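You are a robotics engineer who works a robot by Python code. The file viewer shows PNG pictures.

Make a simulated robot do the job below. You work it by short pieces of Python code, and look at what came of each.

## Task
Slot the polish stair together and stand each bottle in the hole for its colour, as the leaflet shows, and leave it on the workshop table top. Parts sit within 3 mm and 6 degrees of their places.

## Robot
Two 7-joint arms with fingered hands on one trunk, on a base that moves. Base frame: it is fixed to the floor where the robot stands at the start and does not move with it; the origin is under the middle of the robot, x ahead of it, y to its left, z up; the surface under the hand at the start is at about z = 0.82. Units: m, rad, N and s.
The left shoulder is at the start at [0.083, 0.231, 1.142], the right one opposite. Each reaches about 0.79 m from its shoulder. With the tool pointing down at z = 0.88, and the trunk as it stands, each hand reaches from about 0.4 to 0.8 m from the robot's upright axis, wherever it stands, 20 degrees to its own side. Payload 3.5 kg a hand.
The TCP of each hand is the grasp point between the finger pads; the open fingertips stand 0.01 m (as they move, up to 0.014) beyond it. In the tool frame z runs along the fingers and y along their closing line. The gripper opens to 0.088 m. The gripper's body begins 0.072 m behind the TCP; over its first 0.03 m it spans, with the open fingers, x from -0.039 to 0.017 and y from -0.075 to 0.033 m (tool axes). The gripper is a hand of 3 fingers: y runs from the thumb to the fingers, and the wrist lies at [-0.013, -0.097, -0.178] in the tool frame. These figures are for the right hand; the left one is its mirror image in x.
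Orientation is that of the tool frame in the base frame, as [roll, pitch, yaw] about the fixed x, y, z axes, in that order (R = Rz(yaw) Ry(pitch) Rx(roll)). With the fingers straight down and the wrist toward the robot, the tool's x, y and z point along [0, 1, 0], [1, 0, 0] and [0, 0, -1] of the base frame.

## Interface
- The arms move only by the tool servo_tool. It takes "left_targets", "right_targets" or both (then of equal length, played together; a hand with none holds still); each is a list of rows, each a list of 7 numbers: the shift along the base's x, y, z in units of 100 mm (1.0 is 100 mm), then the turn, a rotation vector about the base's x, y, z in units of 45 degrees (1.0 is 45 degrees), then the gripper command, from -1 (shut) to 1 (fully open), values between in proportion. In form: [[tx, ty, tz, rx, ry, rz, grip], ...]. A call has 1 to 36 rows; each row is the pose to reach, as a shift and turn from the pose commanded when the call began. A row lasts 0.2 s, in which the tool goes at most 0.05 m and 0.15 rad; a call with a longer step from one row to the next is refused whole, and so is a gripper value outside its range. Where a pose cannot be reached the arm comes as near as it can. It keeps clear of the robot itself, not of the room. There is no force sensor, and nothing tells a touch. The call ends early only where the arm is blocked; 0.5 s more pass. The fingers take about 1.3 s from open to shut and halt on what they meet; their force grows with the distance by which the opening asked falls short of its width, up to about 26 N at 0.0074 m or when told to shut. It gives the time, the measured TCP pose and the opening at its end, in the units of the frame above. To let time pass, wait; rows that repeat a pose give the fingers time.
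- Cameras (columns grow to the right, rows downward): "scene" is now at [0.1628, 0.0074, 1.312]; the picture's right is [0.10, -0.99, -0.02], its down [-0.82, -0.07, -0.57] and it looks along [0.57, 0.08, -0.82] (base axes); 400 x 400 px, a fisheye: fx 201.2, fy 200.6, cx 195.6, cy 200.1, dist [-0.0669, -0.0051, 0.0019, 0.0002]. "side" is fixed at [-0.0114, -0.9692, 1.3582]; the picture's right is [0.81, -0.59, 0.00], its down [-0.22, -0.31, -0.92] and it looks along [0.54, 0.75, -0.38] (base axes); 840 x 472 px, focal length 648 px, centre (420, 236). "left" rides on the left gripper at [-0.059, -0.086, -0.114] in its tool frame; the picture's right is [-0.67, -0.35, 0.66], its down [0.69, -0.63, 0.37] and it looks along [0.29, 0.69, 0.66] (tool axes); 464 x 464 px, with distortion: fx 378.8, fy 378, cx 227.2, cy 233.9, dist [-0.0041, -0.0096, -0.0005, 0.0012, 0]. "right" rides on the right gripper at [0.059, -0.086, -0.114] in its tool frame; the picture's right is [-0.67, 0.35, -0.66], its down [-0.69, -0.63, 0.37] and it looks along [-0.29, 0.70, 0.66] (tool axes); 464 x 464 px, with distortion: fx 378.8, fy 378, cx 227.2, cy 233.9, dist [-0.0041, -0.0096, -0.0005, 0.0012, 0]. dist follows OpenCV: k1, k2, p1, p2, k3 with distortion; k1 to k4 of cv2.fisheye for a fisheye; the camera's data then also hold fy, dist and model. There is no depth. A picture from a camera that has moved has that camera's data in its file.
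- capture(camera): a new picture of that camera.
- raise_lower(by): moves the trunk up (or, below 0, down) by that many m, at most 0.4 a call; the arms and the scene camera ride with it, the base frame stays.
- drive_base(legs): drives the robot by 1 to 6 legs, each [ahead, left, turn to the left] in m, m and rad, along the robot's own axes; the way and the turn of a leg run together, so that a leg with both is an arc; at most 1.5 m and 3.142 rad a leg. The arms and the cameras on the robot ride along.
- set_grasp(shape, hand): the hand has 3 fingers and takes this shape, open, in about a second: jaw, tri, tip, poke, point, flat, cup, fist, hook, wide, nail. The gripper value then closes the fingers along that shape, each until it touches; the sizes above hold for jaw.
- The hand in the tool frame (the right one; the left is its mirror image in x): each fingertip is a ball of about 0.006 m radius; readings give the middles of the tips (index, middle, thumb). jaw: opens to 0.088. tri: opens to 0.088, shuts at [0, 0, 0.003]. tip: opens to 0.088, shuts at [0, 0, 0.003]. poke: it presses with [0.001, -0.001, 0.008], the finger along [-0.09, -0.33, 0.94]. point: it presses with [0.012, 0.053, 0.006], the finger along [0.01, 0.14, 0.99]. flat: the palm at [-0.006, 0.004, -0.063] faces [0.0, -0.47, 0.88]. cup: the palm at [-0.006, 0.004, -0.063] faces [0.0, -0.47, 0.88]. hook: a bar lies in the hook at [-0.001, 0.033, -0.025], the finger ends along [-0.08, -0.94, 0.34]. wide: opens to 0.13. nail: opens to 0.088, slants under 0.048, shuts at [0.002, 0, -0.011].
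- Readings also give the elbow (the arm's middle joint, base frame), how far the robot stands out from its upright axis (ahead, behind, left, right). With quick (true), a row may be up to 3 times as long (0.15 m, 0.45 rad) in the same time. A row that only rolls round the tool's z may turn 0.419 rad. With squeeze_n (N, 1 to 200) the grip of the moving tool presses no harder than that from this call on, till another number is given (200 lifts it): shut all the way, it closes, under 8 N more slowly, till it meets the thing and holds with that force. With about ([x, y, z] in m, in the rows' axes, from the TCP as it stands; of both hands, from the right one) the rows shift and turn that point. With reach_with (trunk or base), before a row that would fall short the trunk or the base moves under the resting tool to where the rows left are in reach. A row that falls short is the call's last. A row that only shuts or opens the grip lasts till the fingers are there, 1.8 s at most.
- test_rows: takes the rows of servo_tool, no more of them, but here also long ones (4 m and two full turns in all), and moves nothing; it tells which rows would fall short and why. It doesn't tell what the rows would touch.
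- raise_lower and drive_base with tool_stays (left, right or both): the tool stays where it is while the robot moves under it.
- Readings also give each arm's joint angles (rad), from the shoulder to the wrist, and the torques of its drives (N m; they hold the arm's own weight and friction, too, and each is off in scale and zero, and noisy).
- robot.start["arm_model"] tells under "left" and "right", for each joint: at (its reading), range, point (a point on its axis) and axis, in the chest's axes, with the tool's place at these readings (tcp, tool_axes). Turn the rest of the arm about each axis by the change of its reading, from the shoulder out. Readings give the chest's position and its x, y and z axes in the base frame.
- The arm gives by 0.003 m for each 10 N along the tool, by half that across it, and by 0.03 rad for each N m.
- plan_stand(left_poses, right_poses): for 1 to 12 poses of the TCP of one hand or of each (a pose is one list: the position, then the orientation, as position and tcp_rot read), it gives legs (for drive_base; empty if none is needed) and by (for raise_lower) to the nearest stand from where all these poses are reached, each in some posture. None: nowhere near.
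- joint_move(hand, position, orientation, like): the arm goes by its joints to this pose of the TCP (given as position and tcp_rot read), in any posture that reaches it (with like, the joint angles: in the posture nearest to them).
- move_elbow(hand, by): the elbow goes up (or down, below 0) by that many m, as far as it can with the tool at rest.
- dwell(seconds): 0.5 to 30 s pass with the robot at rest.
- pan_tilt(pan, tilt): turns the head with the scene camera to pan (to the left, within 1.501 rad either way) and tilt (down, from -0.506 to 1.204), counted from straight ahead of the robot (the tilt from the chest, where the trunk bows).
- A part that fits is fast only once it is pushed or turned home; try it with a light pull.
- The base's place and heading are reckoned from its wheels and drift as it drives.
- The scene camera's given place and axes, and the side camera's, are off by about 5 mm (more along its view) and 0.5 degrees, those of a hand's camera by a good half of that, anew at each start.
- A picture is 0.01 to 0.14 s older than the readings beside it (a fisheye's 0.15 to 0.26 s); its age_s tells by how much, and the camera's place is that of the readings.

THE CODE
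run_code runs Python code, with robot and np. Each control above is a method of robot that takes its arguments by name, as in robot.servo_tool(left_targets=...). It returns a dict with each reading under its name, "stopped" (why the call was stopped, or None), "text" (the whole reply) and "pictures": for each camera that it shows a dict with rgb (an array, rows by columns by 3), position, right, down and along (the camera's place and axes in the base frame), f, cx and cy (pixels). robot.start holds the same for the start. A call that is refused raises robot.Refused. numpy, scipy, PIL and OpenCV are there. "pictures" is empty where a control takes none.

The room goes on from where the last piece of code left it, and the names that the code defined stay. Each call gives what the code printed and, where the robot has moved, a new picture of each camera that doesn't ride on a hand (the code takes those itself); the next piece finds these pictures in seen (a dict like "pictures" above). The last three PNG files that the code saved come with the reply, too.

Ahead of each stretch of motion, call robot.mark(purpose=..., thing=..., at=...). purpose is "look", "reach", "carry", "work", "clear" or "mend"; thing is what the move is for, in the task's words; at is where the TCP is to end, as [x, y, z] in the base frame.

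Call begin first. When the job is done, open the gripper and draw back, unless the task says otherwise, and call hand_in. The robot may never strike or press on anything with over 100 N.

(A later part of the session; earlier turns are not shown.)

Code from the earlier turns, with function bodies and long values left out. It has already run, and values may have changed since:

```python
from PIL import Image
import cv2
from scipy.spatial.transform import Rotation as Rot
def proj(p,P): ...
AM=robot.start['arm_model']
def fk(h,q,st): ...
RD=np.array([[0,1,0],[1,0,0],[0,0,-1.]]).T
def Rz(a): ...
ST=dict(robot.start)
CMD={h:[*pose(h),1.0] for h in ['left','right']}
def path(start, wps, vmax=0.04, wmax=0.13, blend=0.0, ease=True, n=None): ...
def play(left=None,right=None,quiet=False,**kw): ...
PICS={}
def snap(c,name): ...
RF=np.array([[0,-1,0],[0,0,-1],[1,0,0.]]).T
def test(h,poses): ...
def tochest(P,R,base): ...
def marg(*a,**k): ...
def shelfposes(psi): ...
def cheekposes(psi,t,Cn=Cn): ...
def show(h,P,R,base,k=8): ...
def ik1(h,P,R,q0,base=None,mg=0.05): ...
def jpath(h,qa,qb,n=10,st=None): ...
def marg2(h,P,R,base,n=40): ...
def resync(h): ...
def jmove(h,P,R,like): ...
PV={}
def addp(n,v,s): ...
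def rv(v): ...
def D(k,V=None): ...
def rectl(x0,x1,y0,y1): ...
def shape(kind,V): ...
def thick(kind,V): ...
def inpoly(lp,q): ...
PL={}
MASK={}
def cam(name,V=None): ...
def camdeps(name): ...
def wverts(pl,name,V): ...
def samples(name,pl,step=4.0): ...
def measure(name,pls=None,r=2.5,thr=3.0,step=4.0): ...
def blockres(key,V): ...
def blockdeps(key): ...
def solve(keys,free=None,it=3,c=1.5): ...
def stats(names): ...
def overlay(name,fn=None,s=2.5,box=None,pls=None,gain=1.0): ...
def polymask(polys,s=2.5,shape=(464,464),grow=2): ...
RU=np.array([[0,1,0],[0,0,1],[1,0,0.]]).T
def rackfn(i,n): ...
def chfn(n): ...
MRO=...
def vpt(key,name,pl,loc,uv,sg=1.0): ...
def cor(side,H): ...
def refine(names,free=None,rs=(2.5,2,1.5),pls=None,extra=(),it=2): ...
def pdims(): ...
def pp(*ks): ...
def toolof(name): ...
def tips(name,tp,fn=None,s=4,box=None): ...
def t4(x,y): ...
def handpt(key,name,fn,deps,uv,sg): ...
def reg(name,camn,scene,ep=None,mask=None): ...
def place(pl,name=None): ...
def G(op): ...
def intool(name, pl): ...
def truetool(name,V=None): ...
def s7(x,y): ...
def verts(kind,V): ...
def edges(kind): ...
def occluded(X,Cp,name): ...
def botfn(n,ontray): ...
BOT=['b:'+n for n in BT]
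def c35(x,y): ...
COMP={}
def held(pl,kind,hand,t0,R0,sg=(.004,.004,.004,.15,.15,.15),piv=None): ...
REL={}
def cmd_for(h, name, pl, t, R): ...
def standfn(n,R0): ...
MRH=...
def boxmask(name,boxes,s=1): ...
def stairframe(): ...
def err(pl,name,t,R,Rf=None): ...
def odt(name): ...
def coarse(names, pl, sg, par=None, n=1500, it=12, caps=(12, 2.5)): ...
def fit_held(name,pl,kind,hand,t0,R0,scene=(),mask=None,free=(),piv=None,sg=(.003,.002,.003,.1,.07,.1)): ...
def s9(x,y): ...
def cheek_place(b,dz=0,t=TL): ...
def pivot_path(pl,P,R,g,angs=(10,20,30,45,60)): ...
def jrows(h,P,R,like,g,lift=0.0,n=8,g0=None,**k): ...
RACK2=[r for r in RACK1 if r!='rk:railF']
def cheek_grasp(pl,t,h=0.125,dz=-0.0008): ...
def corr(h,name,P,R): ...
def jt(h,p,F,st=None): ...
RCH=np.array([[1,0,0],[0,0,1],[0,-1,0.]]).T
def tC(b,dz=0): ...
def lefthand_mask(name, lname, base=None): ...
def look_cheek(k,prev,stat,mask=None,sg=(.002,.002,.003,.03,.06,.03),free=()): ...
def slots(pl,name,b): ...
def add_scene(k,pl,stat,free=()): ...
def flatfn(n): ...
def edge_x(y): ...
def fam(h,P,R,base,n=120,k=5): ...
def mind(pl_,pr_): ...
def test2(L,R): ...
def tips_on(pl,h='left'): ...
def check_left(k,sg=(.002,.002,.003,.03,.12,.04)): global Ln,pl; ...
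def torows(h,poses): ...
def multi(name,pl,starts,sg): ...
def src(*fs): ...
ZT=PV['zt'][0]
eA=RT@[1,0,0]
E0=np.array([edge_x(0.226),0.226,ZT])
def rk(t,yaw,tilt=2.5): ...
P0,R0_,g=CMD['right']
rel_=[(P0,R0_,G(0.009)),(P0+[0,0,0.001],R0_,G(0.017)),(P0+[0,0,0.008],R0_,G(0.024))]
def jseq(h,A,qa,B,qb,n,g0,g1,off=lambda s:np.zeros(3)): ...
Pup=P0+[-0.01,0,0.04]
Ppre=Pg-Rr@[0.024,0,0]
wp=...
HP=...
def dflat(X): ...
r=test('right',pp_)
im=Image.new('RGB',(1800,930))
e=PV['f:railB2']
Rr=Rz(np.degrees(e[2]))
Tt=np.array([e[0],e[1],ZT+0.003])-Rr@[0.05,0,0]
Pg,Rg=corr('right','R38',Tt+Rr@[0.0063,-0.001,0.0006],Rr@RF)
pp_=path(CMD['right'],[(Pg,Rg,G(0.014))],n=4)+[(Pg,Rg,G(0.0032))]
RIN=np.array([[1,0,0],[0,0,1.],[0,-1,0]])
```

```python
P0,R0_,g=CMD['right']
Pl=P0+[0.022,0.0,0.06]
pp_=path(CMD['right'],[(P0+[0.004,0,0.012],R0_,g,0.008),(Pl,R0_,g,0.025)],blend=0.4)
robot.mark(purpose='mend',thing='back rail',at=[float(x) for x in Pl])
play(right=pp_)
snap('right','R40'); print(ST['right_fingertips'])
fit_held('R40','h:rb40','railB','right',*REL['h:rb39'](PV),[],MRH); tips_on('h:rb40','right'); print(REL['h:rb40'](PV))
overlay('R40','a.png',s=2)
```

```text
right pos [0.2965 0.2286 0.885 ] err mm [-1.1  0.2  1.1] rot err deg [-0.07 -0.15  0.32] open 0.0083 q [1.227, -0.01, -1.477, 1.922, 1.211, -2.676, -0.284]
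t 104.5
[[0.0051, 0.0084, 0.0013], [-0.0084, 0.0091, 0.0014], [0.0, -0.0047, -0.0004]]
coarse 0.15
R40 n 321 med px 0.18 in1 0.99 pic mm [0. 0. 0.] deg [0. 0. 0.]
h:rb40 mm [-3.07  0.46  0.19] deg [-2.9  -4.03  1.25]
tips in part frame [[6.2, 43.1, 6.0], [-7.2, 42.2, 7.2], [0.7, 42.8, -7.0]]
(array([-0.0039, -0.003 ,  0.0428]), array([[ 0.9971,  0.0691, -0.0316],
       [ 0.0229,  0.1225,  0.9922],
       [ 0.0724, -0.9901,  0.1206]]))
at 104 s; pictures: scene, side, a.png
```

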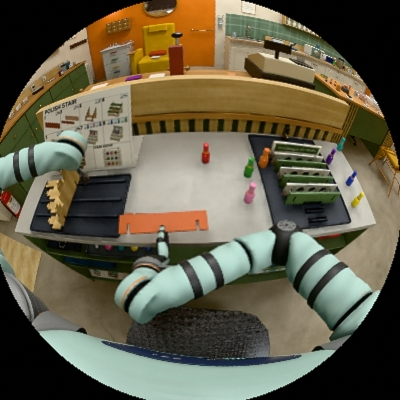

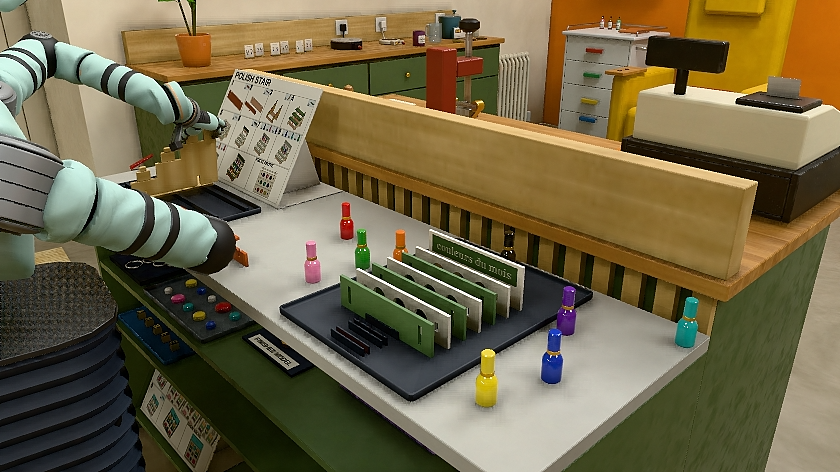

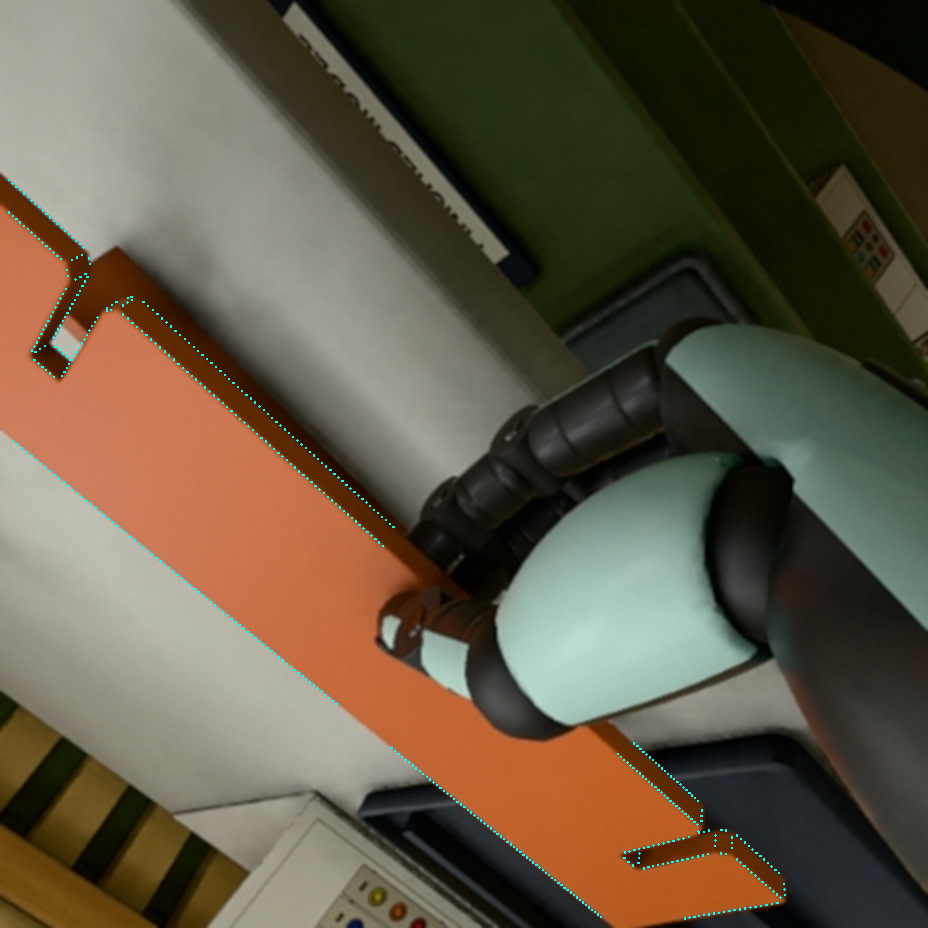

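```python
e=PV['t:railF2']; RS=rv([0,0,e[2]]); OS=np.array([e[0],e[1],ZT])-RS@[0.03,0,0]; RUS=RS@RU; RCS=RS@RCH
tB=OS+RS@[0.16,0,0]; print(OS,tB)
ti,Ri=REL['h:rb40'](PV)
Rh=RUS@Ri.T; print(np.degrees(Rot.from_matrix(Rh@RD.T).as_rotvec()))
Rh=RS@RD@rv(Rot.from_matrix((RS@RD).T@Rh).as_rotvec()*[0.7,1,1]); Ph=tB+[0,0,0.022]-Rh@ti
g=CMD['right'][2]
wp,qa,qb=jseq('right',CMD['right'],ST['right_joint angles'],(Ph+[0,0,0.02],Rh),[1.44,0.03,-1.05,1.06,1.0,-1.65,1.69],10,g,g,off=lambda s:np.array([0,0,0.115*np.sin(np.pi*s)]))
pp_=path(CMD['right'],wp+[(Ph,Rh,g,0.02)],wmax=0.14,blend=0.5)
def corners(H,p,r,ti,Ri): return np.array([p+r@(ti+Ri@[x,y,0]) for x in(-.11,.11) for y in(0,H)])
for p,r,_ in pp_:
    C=corners(0.05,p,r,ti,Ri); i=C[:,2].argmin(); print(p.round(3),'low',C[i].round(3),'ymax',C[:,1].max().round(3))
r=test('right',pp_)
```

```text
[0.3306 0.2394 0.8212] [0.4896 0.2564 0.8212]
[ 4.4364 -6.7674  7.6637]
[0.3   0.227 0.888] low [0.311 0.119 0.879] ymax 0.343
[0.308 0.224 0.9  ] low [0.309 0.116 0.881] ymax 0.336
[0.317 0.221 0.913] low [0.307 0.116 0.884] ymax 0.329
[0.325 0.218 0.925] low [0.305 0.118 0.887] ymax 0.324
[0.333 0.216 0.936] low [0.302 0.122 0.889] ymax 0.317
[0.34  0.214 0.946] low [0.347 0.111 0.89 ] ymax 0.308
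[0.347 0.213 0.955] low [0.344 0.116 0.889] ymax 0.298
[0.354 0.212 0.963] low [0.341 0.122 0.888] ymax 0.287
[0.361 0.212 0.968] low [0.338 0.132 0.886] ymax 0.276
[0.367 0.212 0.973] low [0.337 0.143 0.884] ymax 0.264
[0.374 0.213 0.976] low [0.336 0.156 0.881] ymax 0.251
[0.381 0.215 0.977] low [0.337 0.17  0.878] ymax 0.238
[0.388 0.217 0.977] low [0.339 0.187 0.875] ymax 0.225
[0.395 0.219 0.975] low [0.343 0.204 0.871] ymax 0.238
[0.403 0.222 0.972] low [0.348 0.222 0.868] ymax 0.255
[0.41  0.226 0.967] low [0.356 0.241 0.865] ymax 0.272
[0.418 0.229 0.962] low [0.365 0.259 0.862] ymax 0.289
[0.427 0.233 0.955] low [0.375 0.277 0.86 ] ymax 0.305
[0.436 0.237 0.948] low [0.388 0.295 0.858] ymax 0.319
[0.445 0.241 0.94 ] low [0.402 0.312 0.857] ymax 0.332
[0.455 0.245 0.932] low [0.418 0.328 0.857] ymax 0.343
[0.465 0.249 0.924] low [0.435 0.342 0.858] ymax 0.353
[0.476 0.253 0.916] low [0.454 0.354 0.86 ] ymax 0.36
[0.486 0.256 0.907] low [0.472 0.363 0.861] ymax 0.365
[0.489 0.257 0.893] low [0.478 0.366 0.85 ] ymax 0.366
[0.489 0.257 0.886] low [0.478 0.366 0.843] ymax 0.366
every row is in reach
at 104 s; pictures: scene, side
```

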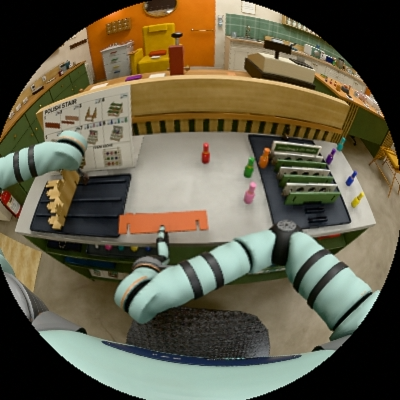

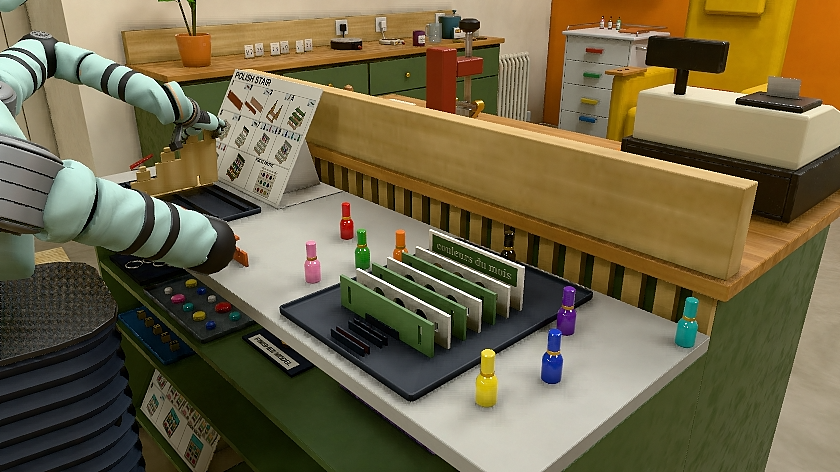

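```python
wp,qa,qb=jseq('right',CMD['right'],ST['right_joint angles'],(Ph+[0,0,0.02],Rh),[1.44,0.03,-1.05,1.06,1.0,-1.65,1.69],10,g,g,off=lambda s:np.array([0,0,0.125*np.sin(np.pi*s**1.15)]))
pp_=path(CMD['right'],wp+[(Ph,Rh,g,0.02)],wmax=0.14,blend=0.5)
print([round(corners(0.05,p,r,ti,Ri)[:,2].min(),3) for p,r,_ in pp_])
r=test('right',pp_)
if 'every row' in r['text']:
    robot.mark(purpose='mend',thing='back rail',at=[float(x) for x in Ph])
    play(right=pp_)
    snap('right','R41'); snap('side','S41'); snap('scene','C41'); print(ST['right_fingertips'])
    fit_held('R41','h:rb41','railB','right',*REL['h:rb40'](PV),[],MRH); tips_on('h:rb41','right')
    im=Image.new('RGB',(1800,930)); im.paste(overlay('R41',s=2),(0,0)); im.paste(Image.fromarray(PICS['S41']['rgb']).crop((170,150,335,290)).resize((870,738),Image.BICUBIC),(930,0)); im.save('a.png')
```

```text
[np.float64(0.878), np.float64(0.877), np.float64(0.877), np.float64(0.878), np.float64(0.881), np.float64(0.882), np.float64(0.883), np.float64(0.884), np.float64(0.885), np.float64(0.885), np.float64(0.885), np.float64(0.885), np.float64(0.884), np.float64(0.883), np.float64(0.882), np.float64(0.88), np.float64(0.878), np.float64(0.875), np.float64(0.873), np.float64(0.87), np.float64(0.867), np.float64(0.866), np.float64(0.864), np.float64(0.862), np.float64(0.85), np.float64(0.843)]
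every row is in reach
right pos [0.4899 0.2565 0.8876] err mm [ 1.1 -0.8  1.3] rot err deg [-0.24 -0.27  0.17] open 0.0066 q [1.389, 0.099, -1.004, 1.292, 0.939, -1.688, 1.719]
t 110.2
[[0.0051, 0.0084, 0.0013], [-0.0083, 0.0078, 0.0032], [0.0013, -0.0062, 0.0006]]
coarse 0.1
R41 n 320 med px 0.23 in1 0.99 pic mm [0. 0. 0.] deg [0. 0. 0.]
h:rb41 mm [ 0.4  -1.17  0.9 ] deg [-3.23  2.29  0.96]
tips in part frame [[6.0, 43.4, 7.1], [-7.4, 41.1, 7.2], [1.5, 43.0, -7.4]]
at 110 s; pictures: scene, side, a.png
```

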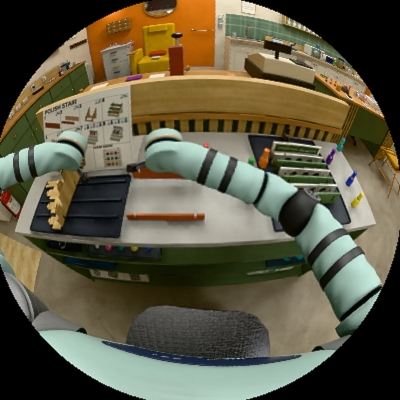

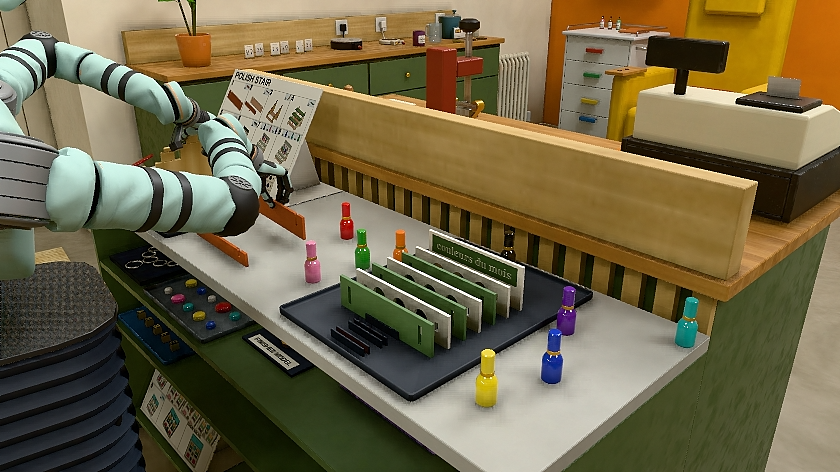

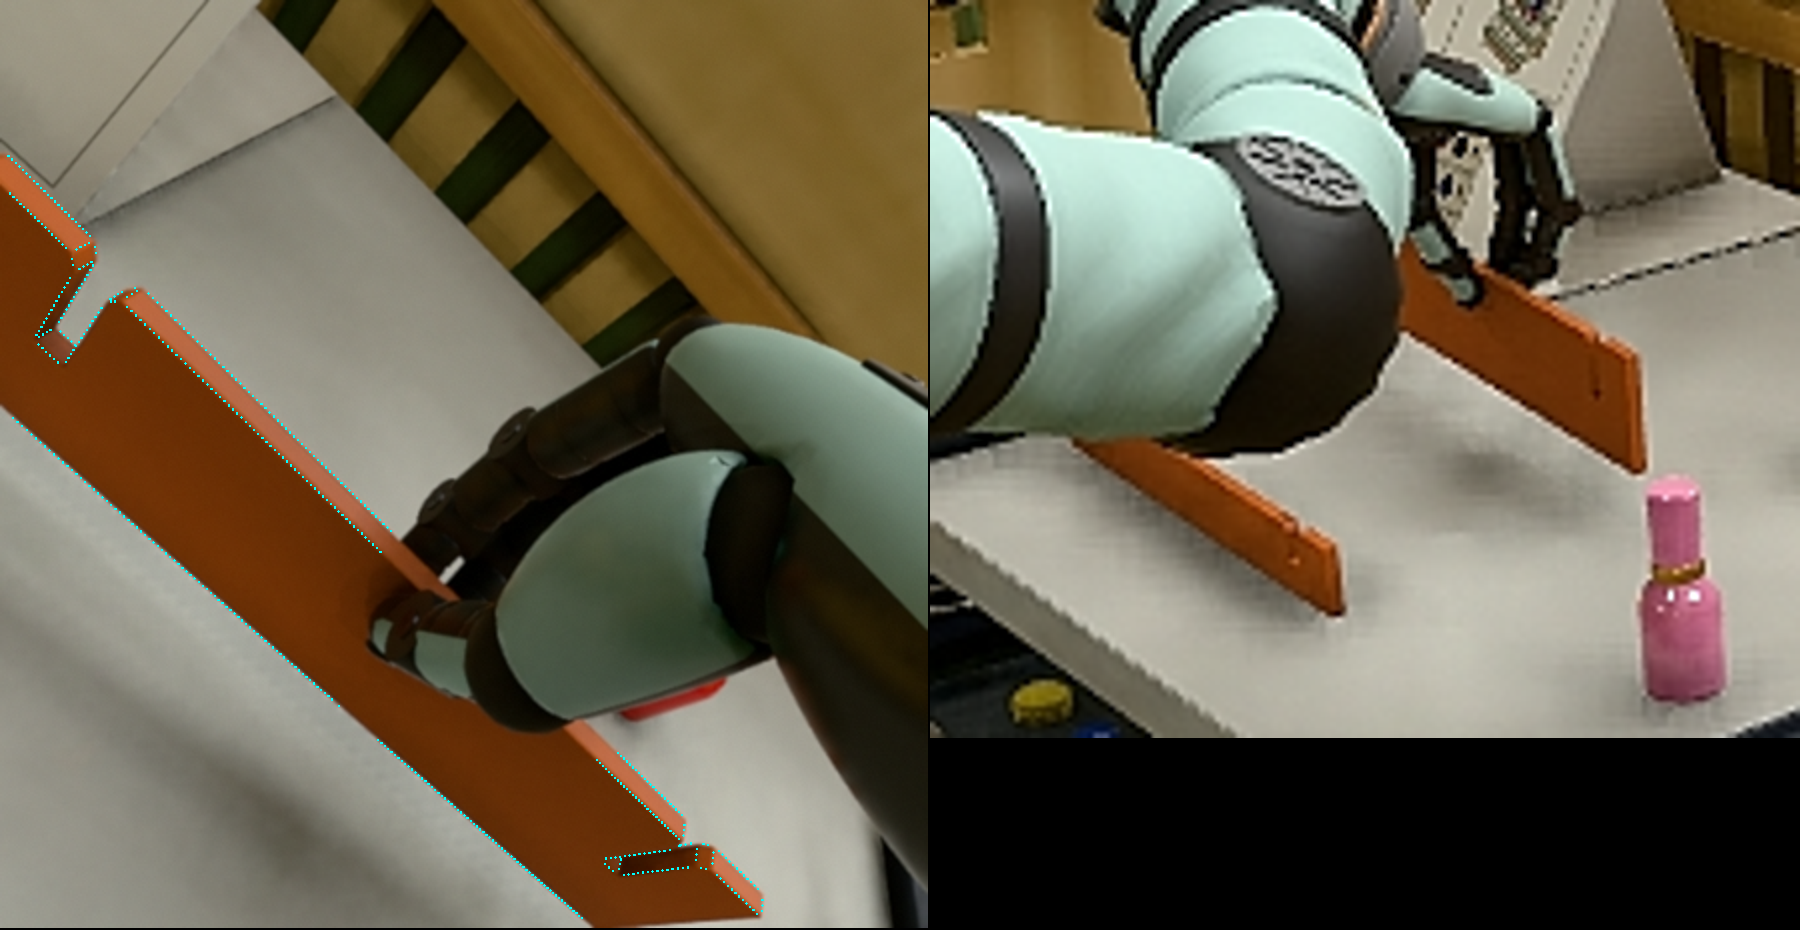

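```python
def armmask(h,name,hname,base=None,grow=1.5):
    c=cam(name); P,R=truetool(hname); st=PICS[hname]['st']; pts=fk(h,st[h+'_joint angles'],st)[2]; sx=1 if h=='left' else -1
    m=np.zeros(c['rgb'].shape[:2],np.uint8)
    T=lambda v:P+R@(np.array(v)*[sx,1,1]); T0=lambda v:P+R@np.array(v)
    caps=[(T0(tp),T(b),0.012) for tp,b in zip(st[h+'_fingertips'],[(-.012,.05,-.04),(.018,.05,-.04),(0,-.04,-.045)])]+[(T((-.012,.05,-.04)),T((0,.02,-.07)),.014),(T((.018,.05,-.04)),T((.02,.02,-.07)),.014),(T((0,-.04,-.045)),T((0,-.03,-.08)),.02),(T((.01,.015,-.07)),T((.013,-.04,-.105)),.03),(T((.013,-.06,-.13)),pts[5],.045),(T((-.063,-.094,-.122)),T((0,-.07,-.13)),.022),(pts[5],pts[3],.05),(pts[3],pts[1],.058)]
    for a,b,r in caps:
        for s in np.linspace(0,1,12):
            X=a+(b-a)*s
            if (X-c['position'])@c['along']<0.03: continue
            u=proj(c,X); e=np.cross(X-c['position'],[0,0,1.]); e/=np.linalg.norm(e); rr=np.linalg.norm(proj(c,X+e*r)-u)
            if abs(u).max()<3000 and rr<500: cv2.circle(m,(int(u[0]),int(u[1])),int(rr+grow),1,-1)
    return m.astype(bool)|(base if base is not None else False)
reg('S41','side',['t:railF2','h:rb41']+BOT); COMP['S41']={'right':'R41'}; MASK['S41']=armmask('right','S41','R41')
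reg('C41','scene',['t:railF2','h:rb41']+RACK2[:2]); COMP['C41']={'right':'R41'}; MASK['C41']=armmask('right','C41','R41')
refine(['R41','S41','C41','R38','S38','C38'],free=lambda n:n in('h:rb41','t:railF2','pic:R41','pic:C41','pic:R38','pic:C38','f:railB2'),rs=(3,2,1.5))
e=PV['t:railF2']; print(e,np.degrees(e[2])); RS=rv([0,0,e[2]]); OS=np.array([e[0],e[1],ZT])-RS@[0.03,0,0]; RUS=RS@RU; RCS=RS@RCH; tB=OS+RS@[0.16,0,0]
err('h:rb41','R41',tB,RUS); print(truetool('R41')[0]-CMD['right'][0])
im=Image.new('RGB',(1800,800)); im.paste(overlay('S41',s=8,box=(185,180,315,280)),(0,0)); im.paste(overlay('C41',s=8,box=(115,155,210,230)),(1040,0)); im.save('a.png')
```

```text
R41 n 320 med px 0.23 in1 0.99 pic mm [ 0.38 -0.49 -0.07] deg [-0.02 -0.02 -0.01]
S41 n 150 med px 0.16 in1 0.98 pic mm [0. 0. 0.] deg [0. 0. 0.]
C41 n 88 med px 0.28 in1 0.89 pic mm [-0.07 -0.39  0.05] deg [-0.05  0.01 -0.  ]
R38 n 432 med px 0.16 in1 0.98 pic mm [-0.74  0.38 -0.88] deg [0.06 0.07 0.01]
S38 n 140 med px 0.19 in1 0.96 pic mm [0. 0. 0.] deg [0. 0. 0.]
C38 n 191 med px 0.35 in1 0.88 pic mm [ 0.04 -0.22 -0.33] deg [-0.02 -0.01  0.02]
[0.3602 0.2425 0.1077] 6.173543542976997
off its place (a,b,h) mm [ 3.34  1.6  23.05] deg [ 2.27 -1.29 -0.72]
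[ 0.0018 -0.0003  0.0019]
at 110 s; pictures: a.png
```

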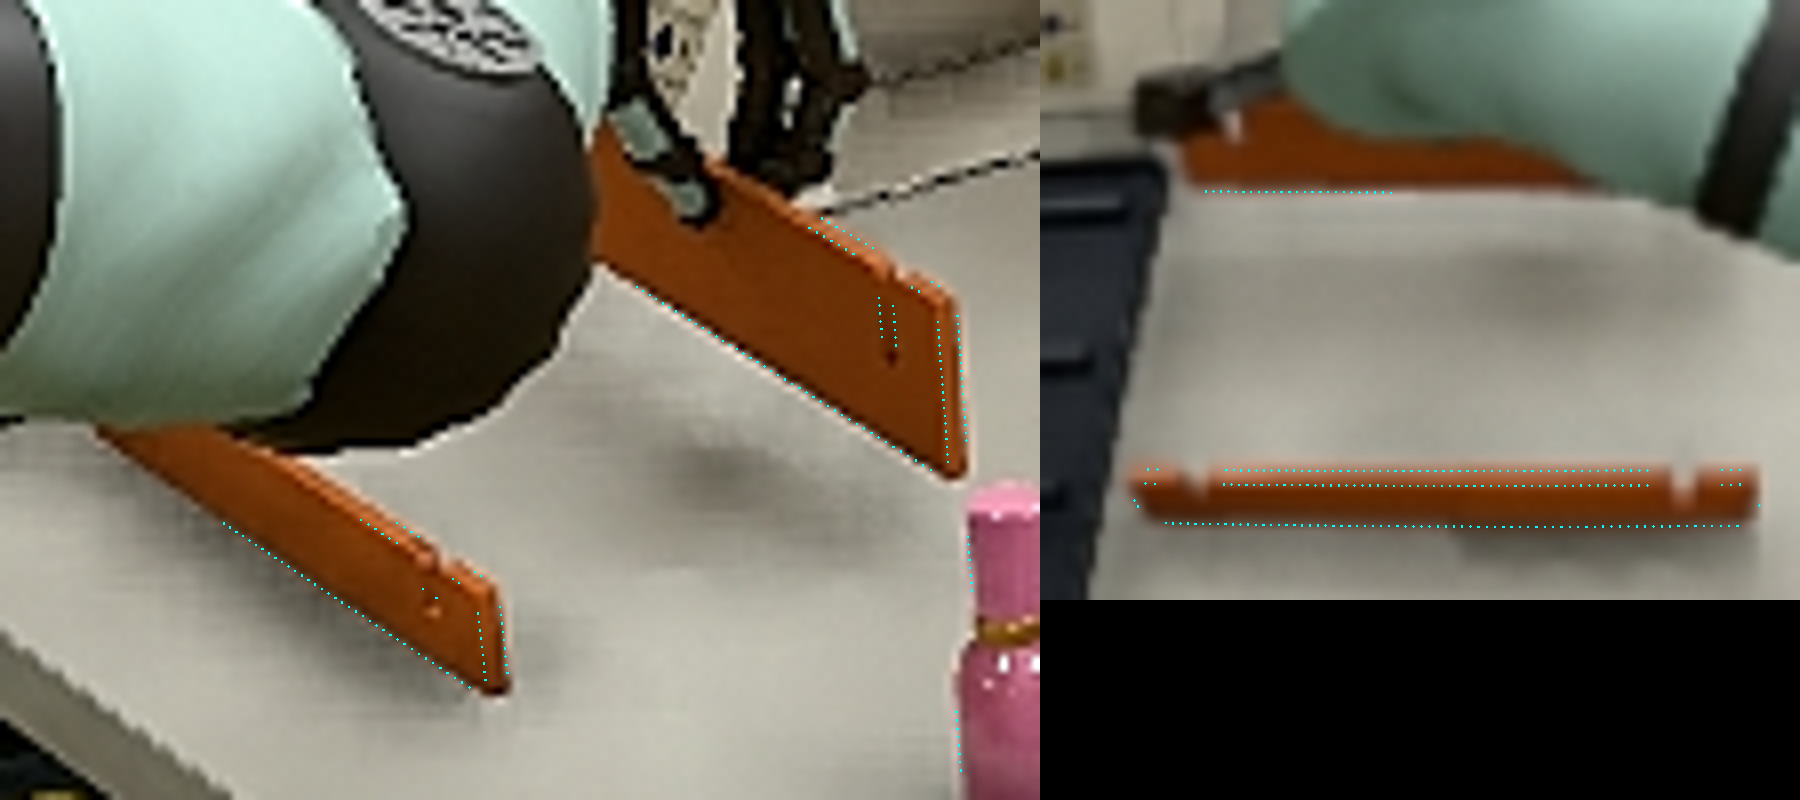

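```python
Pt,Rt=cmd_for('right','R41','h:rb41',tB+[0,0,0.003],RUS); g=CMD['right'][2]
robot.mark(purpose='mend',thing='back rail',at=[float(x) for x in Pt])
play(right=path(CMD['right'],[(Pt,Rt,g)],n=4))
def look_r(k,prev,kind,stat,t,R,mask=None,sg=(.002,.002,.002,.04,.04,.04),boxS=(185,180,315,280),boxC=(115,155,210,230),free=(),rstat=None,pre='h:r'):
    Rn,Sn,Cn,pl='R%d'%k,'S%d'%k,'C%d'%k,pre+'%d'%k
    snap('right',Rn); snap('side',Sn); snap('scene',Cn); mask=MRH if mask is None else mask
    fit_held(Rn,pl,kind,'right',*REL[prev](PV),[],mask,sg=sg)
    reg(Rn,'right',[pl]+(stat if rstat is None else rstat),None,mask)
    reg(Sn,'side',[pl]+stat+BOT); COMP[Sn]={'right':Rn}; MASK[Sn]=armmask('right',Sn,Rn)
    reg(Cn,'scene',[pl]+stat); COMP[Cn]={'right':Rn}; MASK[Cn]=armmask('right',Cn,Rn)
    refine([Rn,Sn,Cn],free=lambda n:n in(pl,'pic:'+Rn,'pic:'+Cn)+tuple(free),rs=(3,2,1.5))
    tips_on(pl,'right'); err(pl,Rn,t,R)
    im=Image.new('RGB',(1850,1250)); im.paste(overlay(Rn,s=2),(0,0)); sS=min(920/(boxS[2]-boxS[0]),680/(boxS[3]-boxS[1])); im.paste(overlay(Sn,s=sS,box=boxS),(930,0)); sC=min(920/(boxC[2]-boxC[0]),560/(boxC[3]-boxC[1])); im.paste(overlay(Cn,s=sC,box=boxC),(930,690)); im.save('a.png')
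    return Rn,pl
Rn,plr=look_r(42,'h:rb41','railB',['t:railF2'],tB,RUS)
```

```text
right pos [0.4871 0.2551 0.8649] err mm [ 0.7 -1.9 -1.4] rot err deg [ 0.14 -0.09  0.04] open 0.0066 q [1.374, 0.077, -1.026, 1.244, 0.932, -1.669, 1.689]
t 111.5
coarse 0.11
R42 n 328 med px 0.26 in1 1.00 pic mm [0. 0. 0.] deg [0. 0. 0.]
h:r42 mm [-0.23 -0.05  0.01] deg [ 0.03  0.15 -1.02]
R42 n 328 med px 0.26 in1 1.00 pic mm [ 0.01  0.01 -0.  ] deg [0. 0. 0.]
S42 n 145 med px 0.18 in1 0.98 pic mm [0. 0. 0.] deg [0. 0. 0.]
C42 n 54 med px 0.14 in1 0.87 pic mm [-0.08 -0.49  0.  ] deg [-0.06  0.01 -0.01]
tips in part frame [[6.1, 43.4, 7.2], [-7.3, 41.1, 7.1], [1.9, 43.0, -7.3]]
off its place (a,b,h) mm [-1.64 -1.95  0.8 ] deg [0.27 0.37 0.77]
at 111 s; pictures: scene, side, a.png
```

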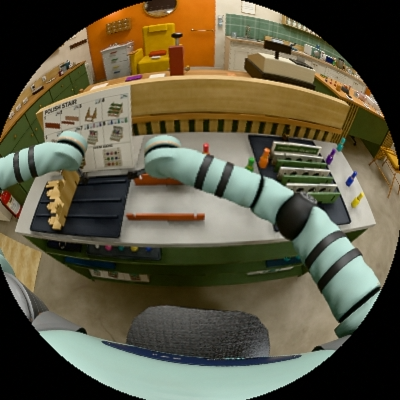

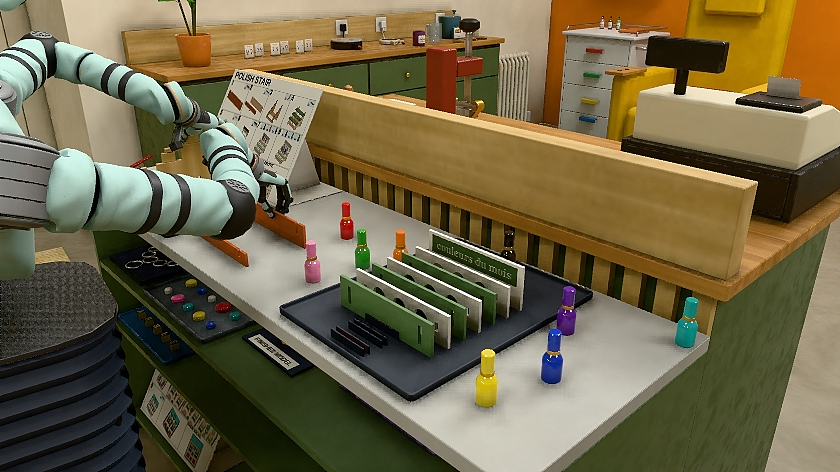

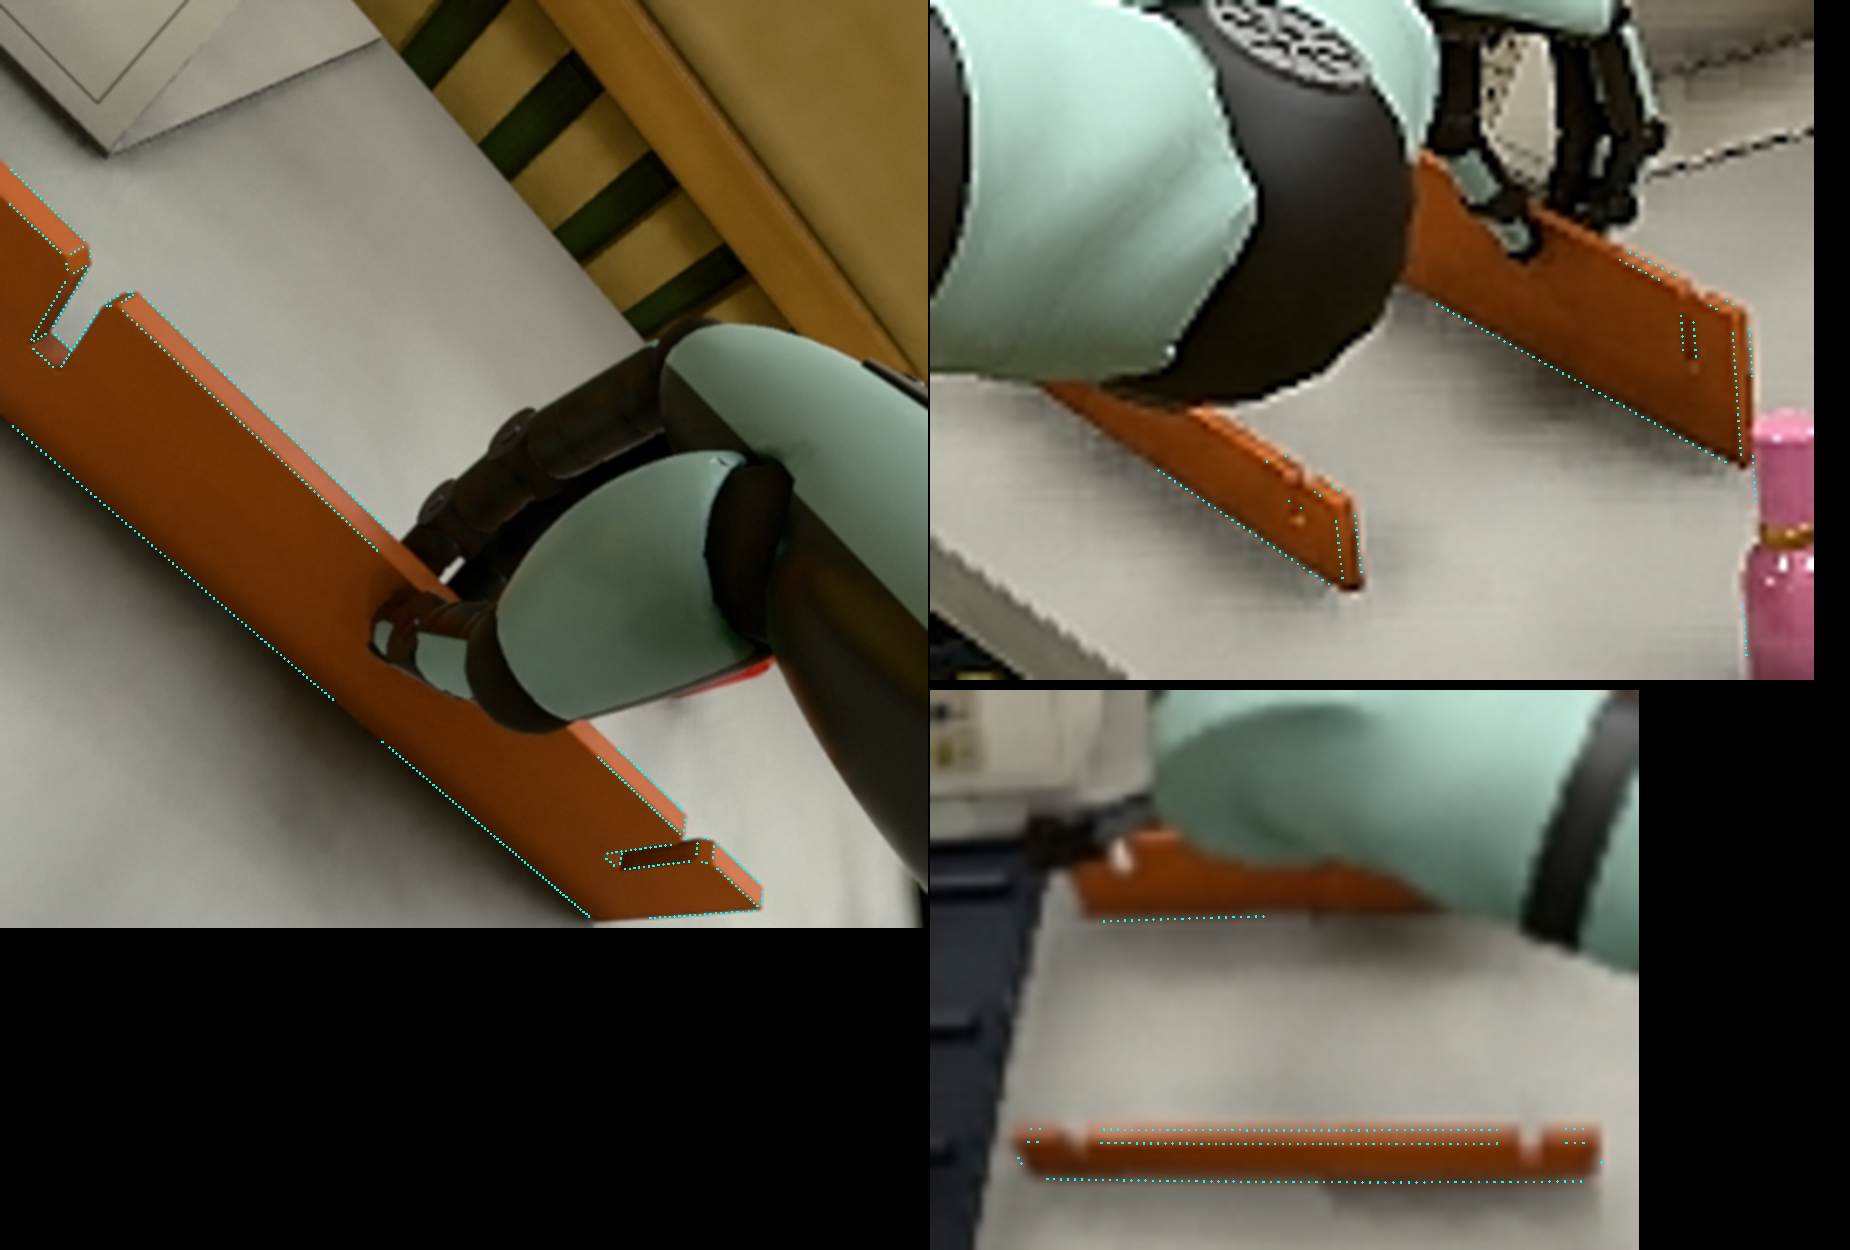

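```python
Pt,Rt=cmd_for('right',Rn,plr,tB+[0,0,0.0],RUS); g=CMD['right'][2]
robot.mark(purpose='mend',thing='back rail',at=[float(x) for x in Pt])
play(right=[(Pt+[0,0,0.0012],Rt,g),(Pt+[0,0,0.0008],Rt,g),(Pt,Rt,g)])
Rn,plr=look_r(43,plr,'railB',['t:railF2'],tB,RUS)
```

```text
right pos [0.4873 0.2588 0.8644] err mm [-0.3 -0.5 -1.1] rot err deg [-0.16 -0.06  0.29] open 0.0066 q [1.381, 0.061, -1.031, 1.223, 0.92, -1.674, 1.7]
t 112.6
coarse 0.11
R43 n 328 med px 0.27 in1 1.00 pic mm [0. 0. 0.] deg [0. 0. 0.]
h:r43 mm [-0.02  0.   -0.03] deg [-0.14  0.38  0.01]
R43 n 328 med px 0.27 in1 1.00 pic mm [-0.66  0.48 -0.45] deg [0.03 0.03 0.01]
S43 n 147 med px 0.17 in1 0.98 pic mm [0. 0. 0.] deg [0. 0. 0.]
C43 n 50 med px 0.11 in1 0.92 pic mm [-0.08 -0.48 -0.1 ] deg [-0.07  0.01 -0.02]
tips in part frame [[6.1, 43.4, 7.2], [-7.3, 41.1, 7.1], [1.9, 43.0, -7.3]]
off its place (a,b,h) mm [ 0.2   2.13 -0.13] deg [ 0.19 -0.14  0.25]
at 113 s; pictures: scene, side, a.png
```

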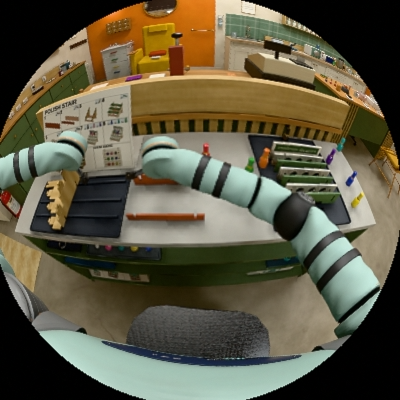

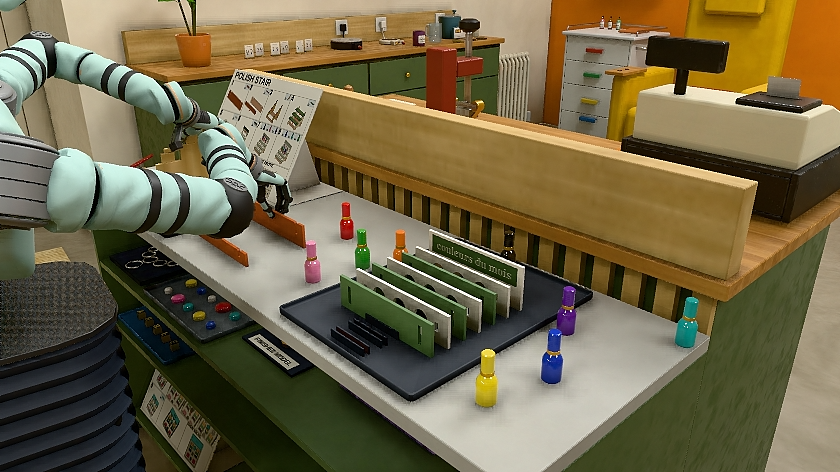

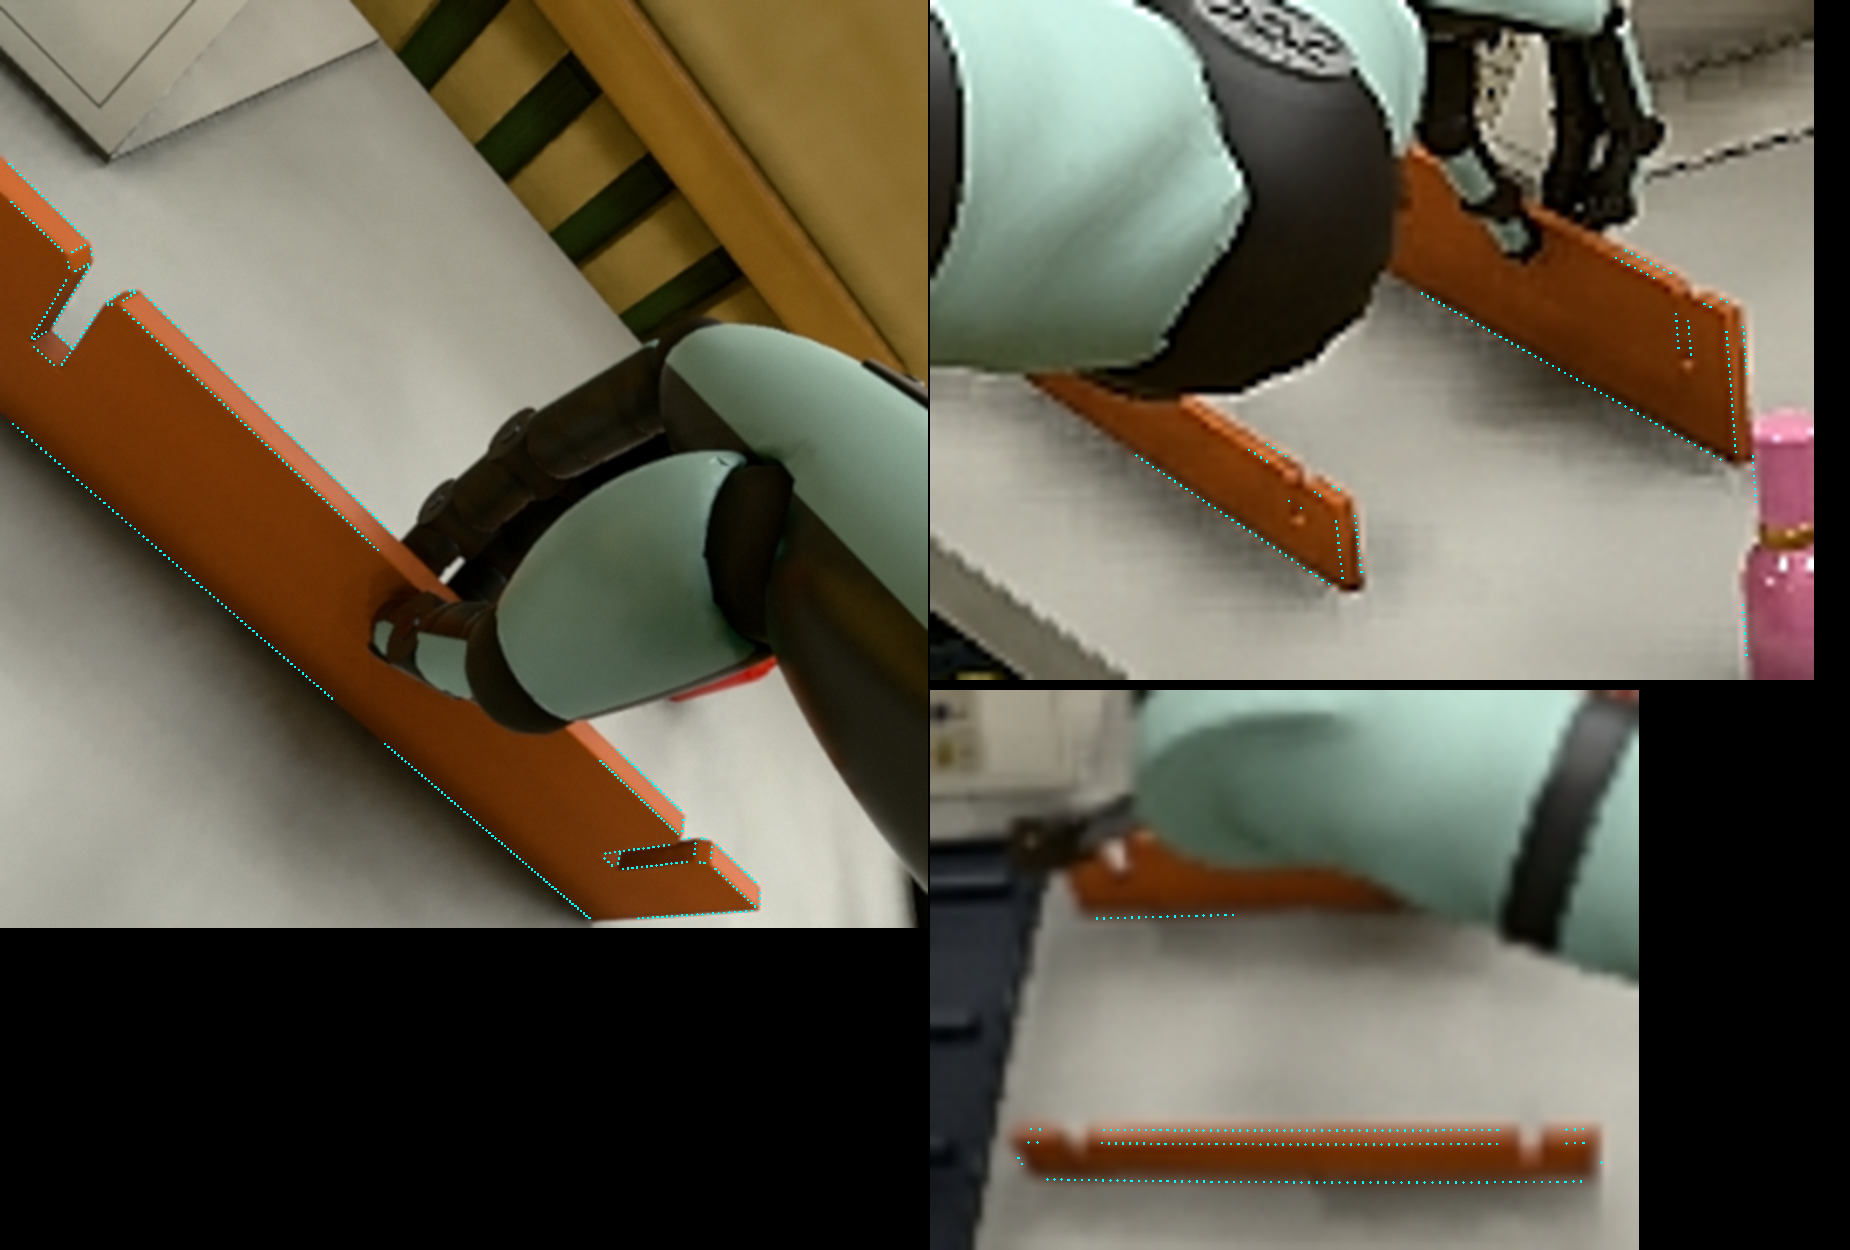

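```python
for n in ('R18','R19','R20','R21','R22'): print(n,PICS[n]['st']['right_position'],PICS[n]['st']['right_joint angles'],PICS[n]['st']['right_elbow'],PICS[n]['st']['right_opening'], PICS[n]['st']['left_position'],PICS[n]['st']['left_joint angles'])
im=Image.new('RGB',(1860,1400))
for i,n in enumerate(('R19','R20','R21','L19','L20','L21')):
    im.paste(Image.fromarray(PICS[n]['rgb']).resize((620,620),Image.BICUBIC),(620*(i%3),620*(i//3)))
im.save('a.png')
for k in (19,20,21): slots('h:c%d'%k,'L%d'%k,0.085); print(REL['h:c%d'%k](PV)[0].round(4), np.degrees(Rot.from_matrix(REL['h:c%d'%k](PV)[1]).as_rotvec()).round(1))
```

```text
R18 [0.3139, -0.1166, 0.9326] [0.178, 0.349, 0.494, 2.3, 2.098, -1.902, -0.037] [0.021, -0.2389, 0.8324] 0.0187 [0.4572, 0.4488, 0.9693] [1.431, 1.14, -1.304, 2.021, 1.581, -2.601, 1.864]
R19 [0.3141, -0.1169, 0.9324] [0.178, 0.351, 0.496, 2.304, 2.1, -1.901, -0.033] [0.0221, -0.2414, 0.8348] 0.0187 [0.4946, 0.3344, 1.0073] [1.808, 0.86, -1.559, 1.822, 1.733, -2.477, 1.857]
R20 [0.314, -0.1169, 0.9324] [0.178, 0.351, 0.496, 2.304, 2.1, -1.901, -0.033] [0.0221, -0.2414, 0.8348] 0.0187 [0.4942, 0.3317, 1.0016] [1.777, 0.88, -1.513, 1.831, 1.703, -2.423, 1.798]
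R21 [0.3139, -0.1169, 0.9326] [0.178, 0.351, 0.496, 2.304, 2.1, -1.901, -0.031] [0.0221, -0.2414, 0.8348] 0.0187 [0.4944, 0.3337, 0.9798] [1.733, 0.871, -1.52, 1.831, 1.641, -2.388, 1.806]
R22 [0.4668, 0.2504, 0.8585] [1.388, 0.068, -1.058, 1.265, 1.04, -1.813, 1.829] [0.2822, -0.0428, 1.0149] 0.0648 [0.4403, 0.5618, 0.9762] [1.513, 1.543, -1.51, 2.117, 1.157, -1.901, 1.372]
slot a=0.03 vs rail slot (a,b,h) mm [ 4.29  3.67 54.72]
slot a=0.16 vs rail slot (a,b,h) mm [ 4.09  5.35 58.71]
rot deg [ 2.44 -1.78 -0.94]
[-0.1134 -0.1656  0.0665] [-107.2 -101.    29. ]
slot a=0.03 vs rail slot (a,b,h) mm [-1.08  1.68 54.53]
slot a=0.16 vs rail slot (a,b,h) mm [-1.3   0.49 53.59]
rot deg [ 0.55  0.41 -2.25]
[-0.1113 -0.1664  0.0674] [-106.6 -101.1   29.5]
slot a=0.03 vs rail slot (a,b,h) mm [-0.87 -2.82 35.01]
slot a=0.16 vs rail slot (a,b,h) mm [-1.1  -3.65 32.52]
rot deg [-2.06  1.14 -2.07]
[-0.111  -0.1684  0.0611] [-106.7 -102.9   27.6]
at 113 s; pictures: a.png
```

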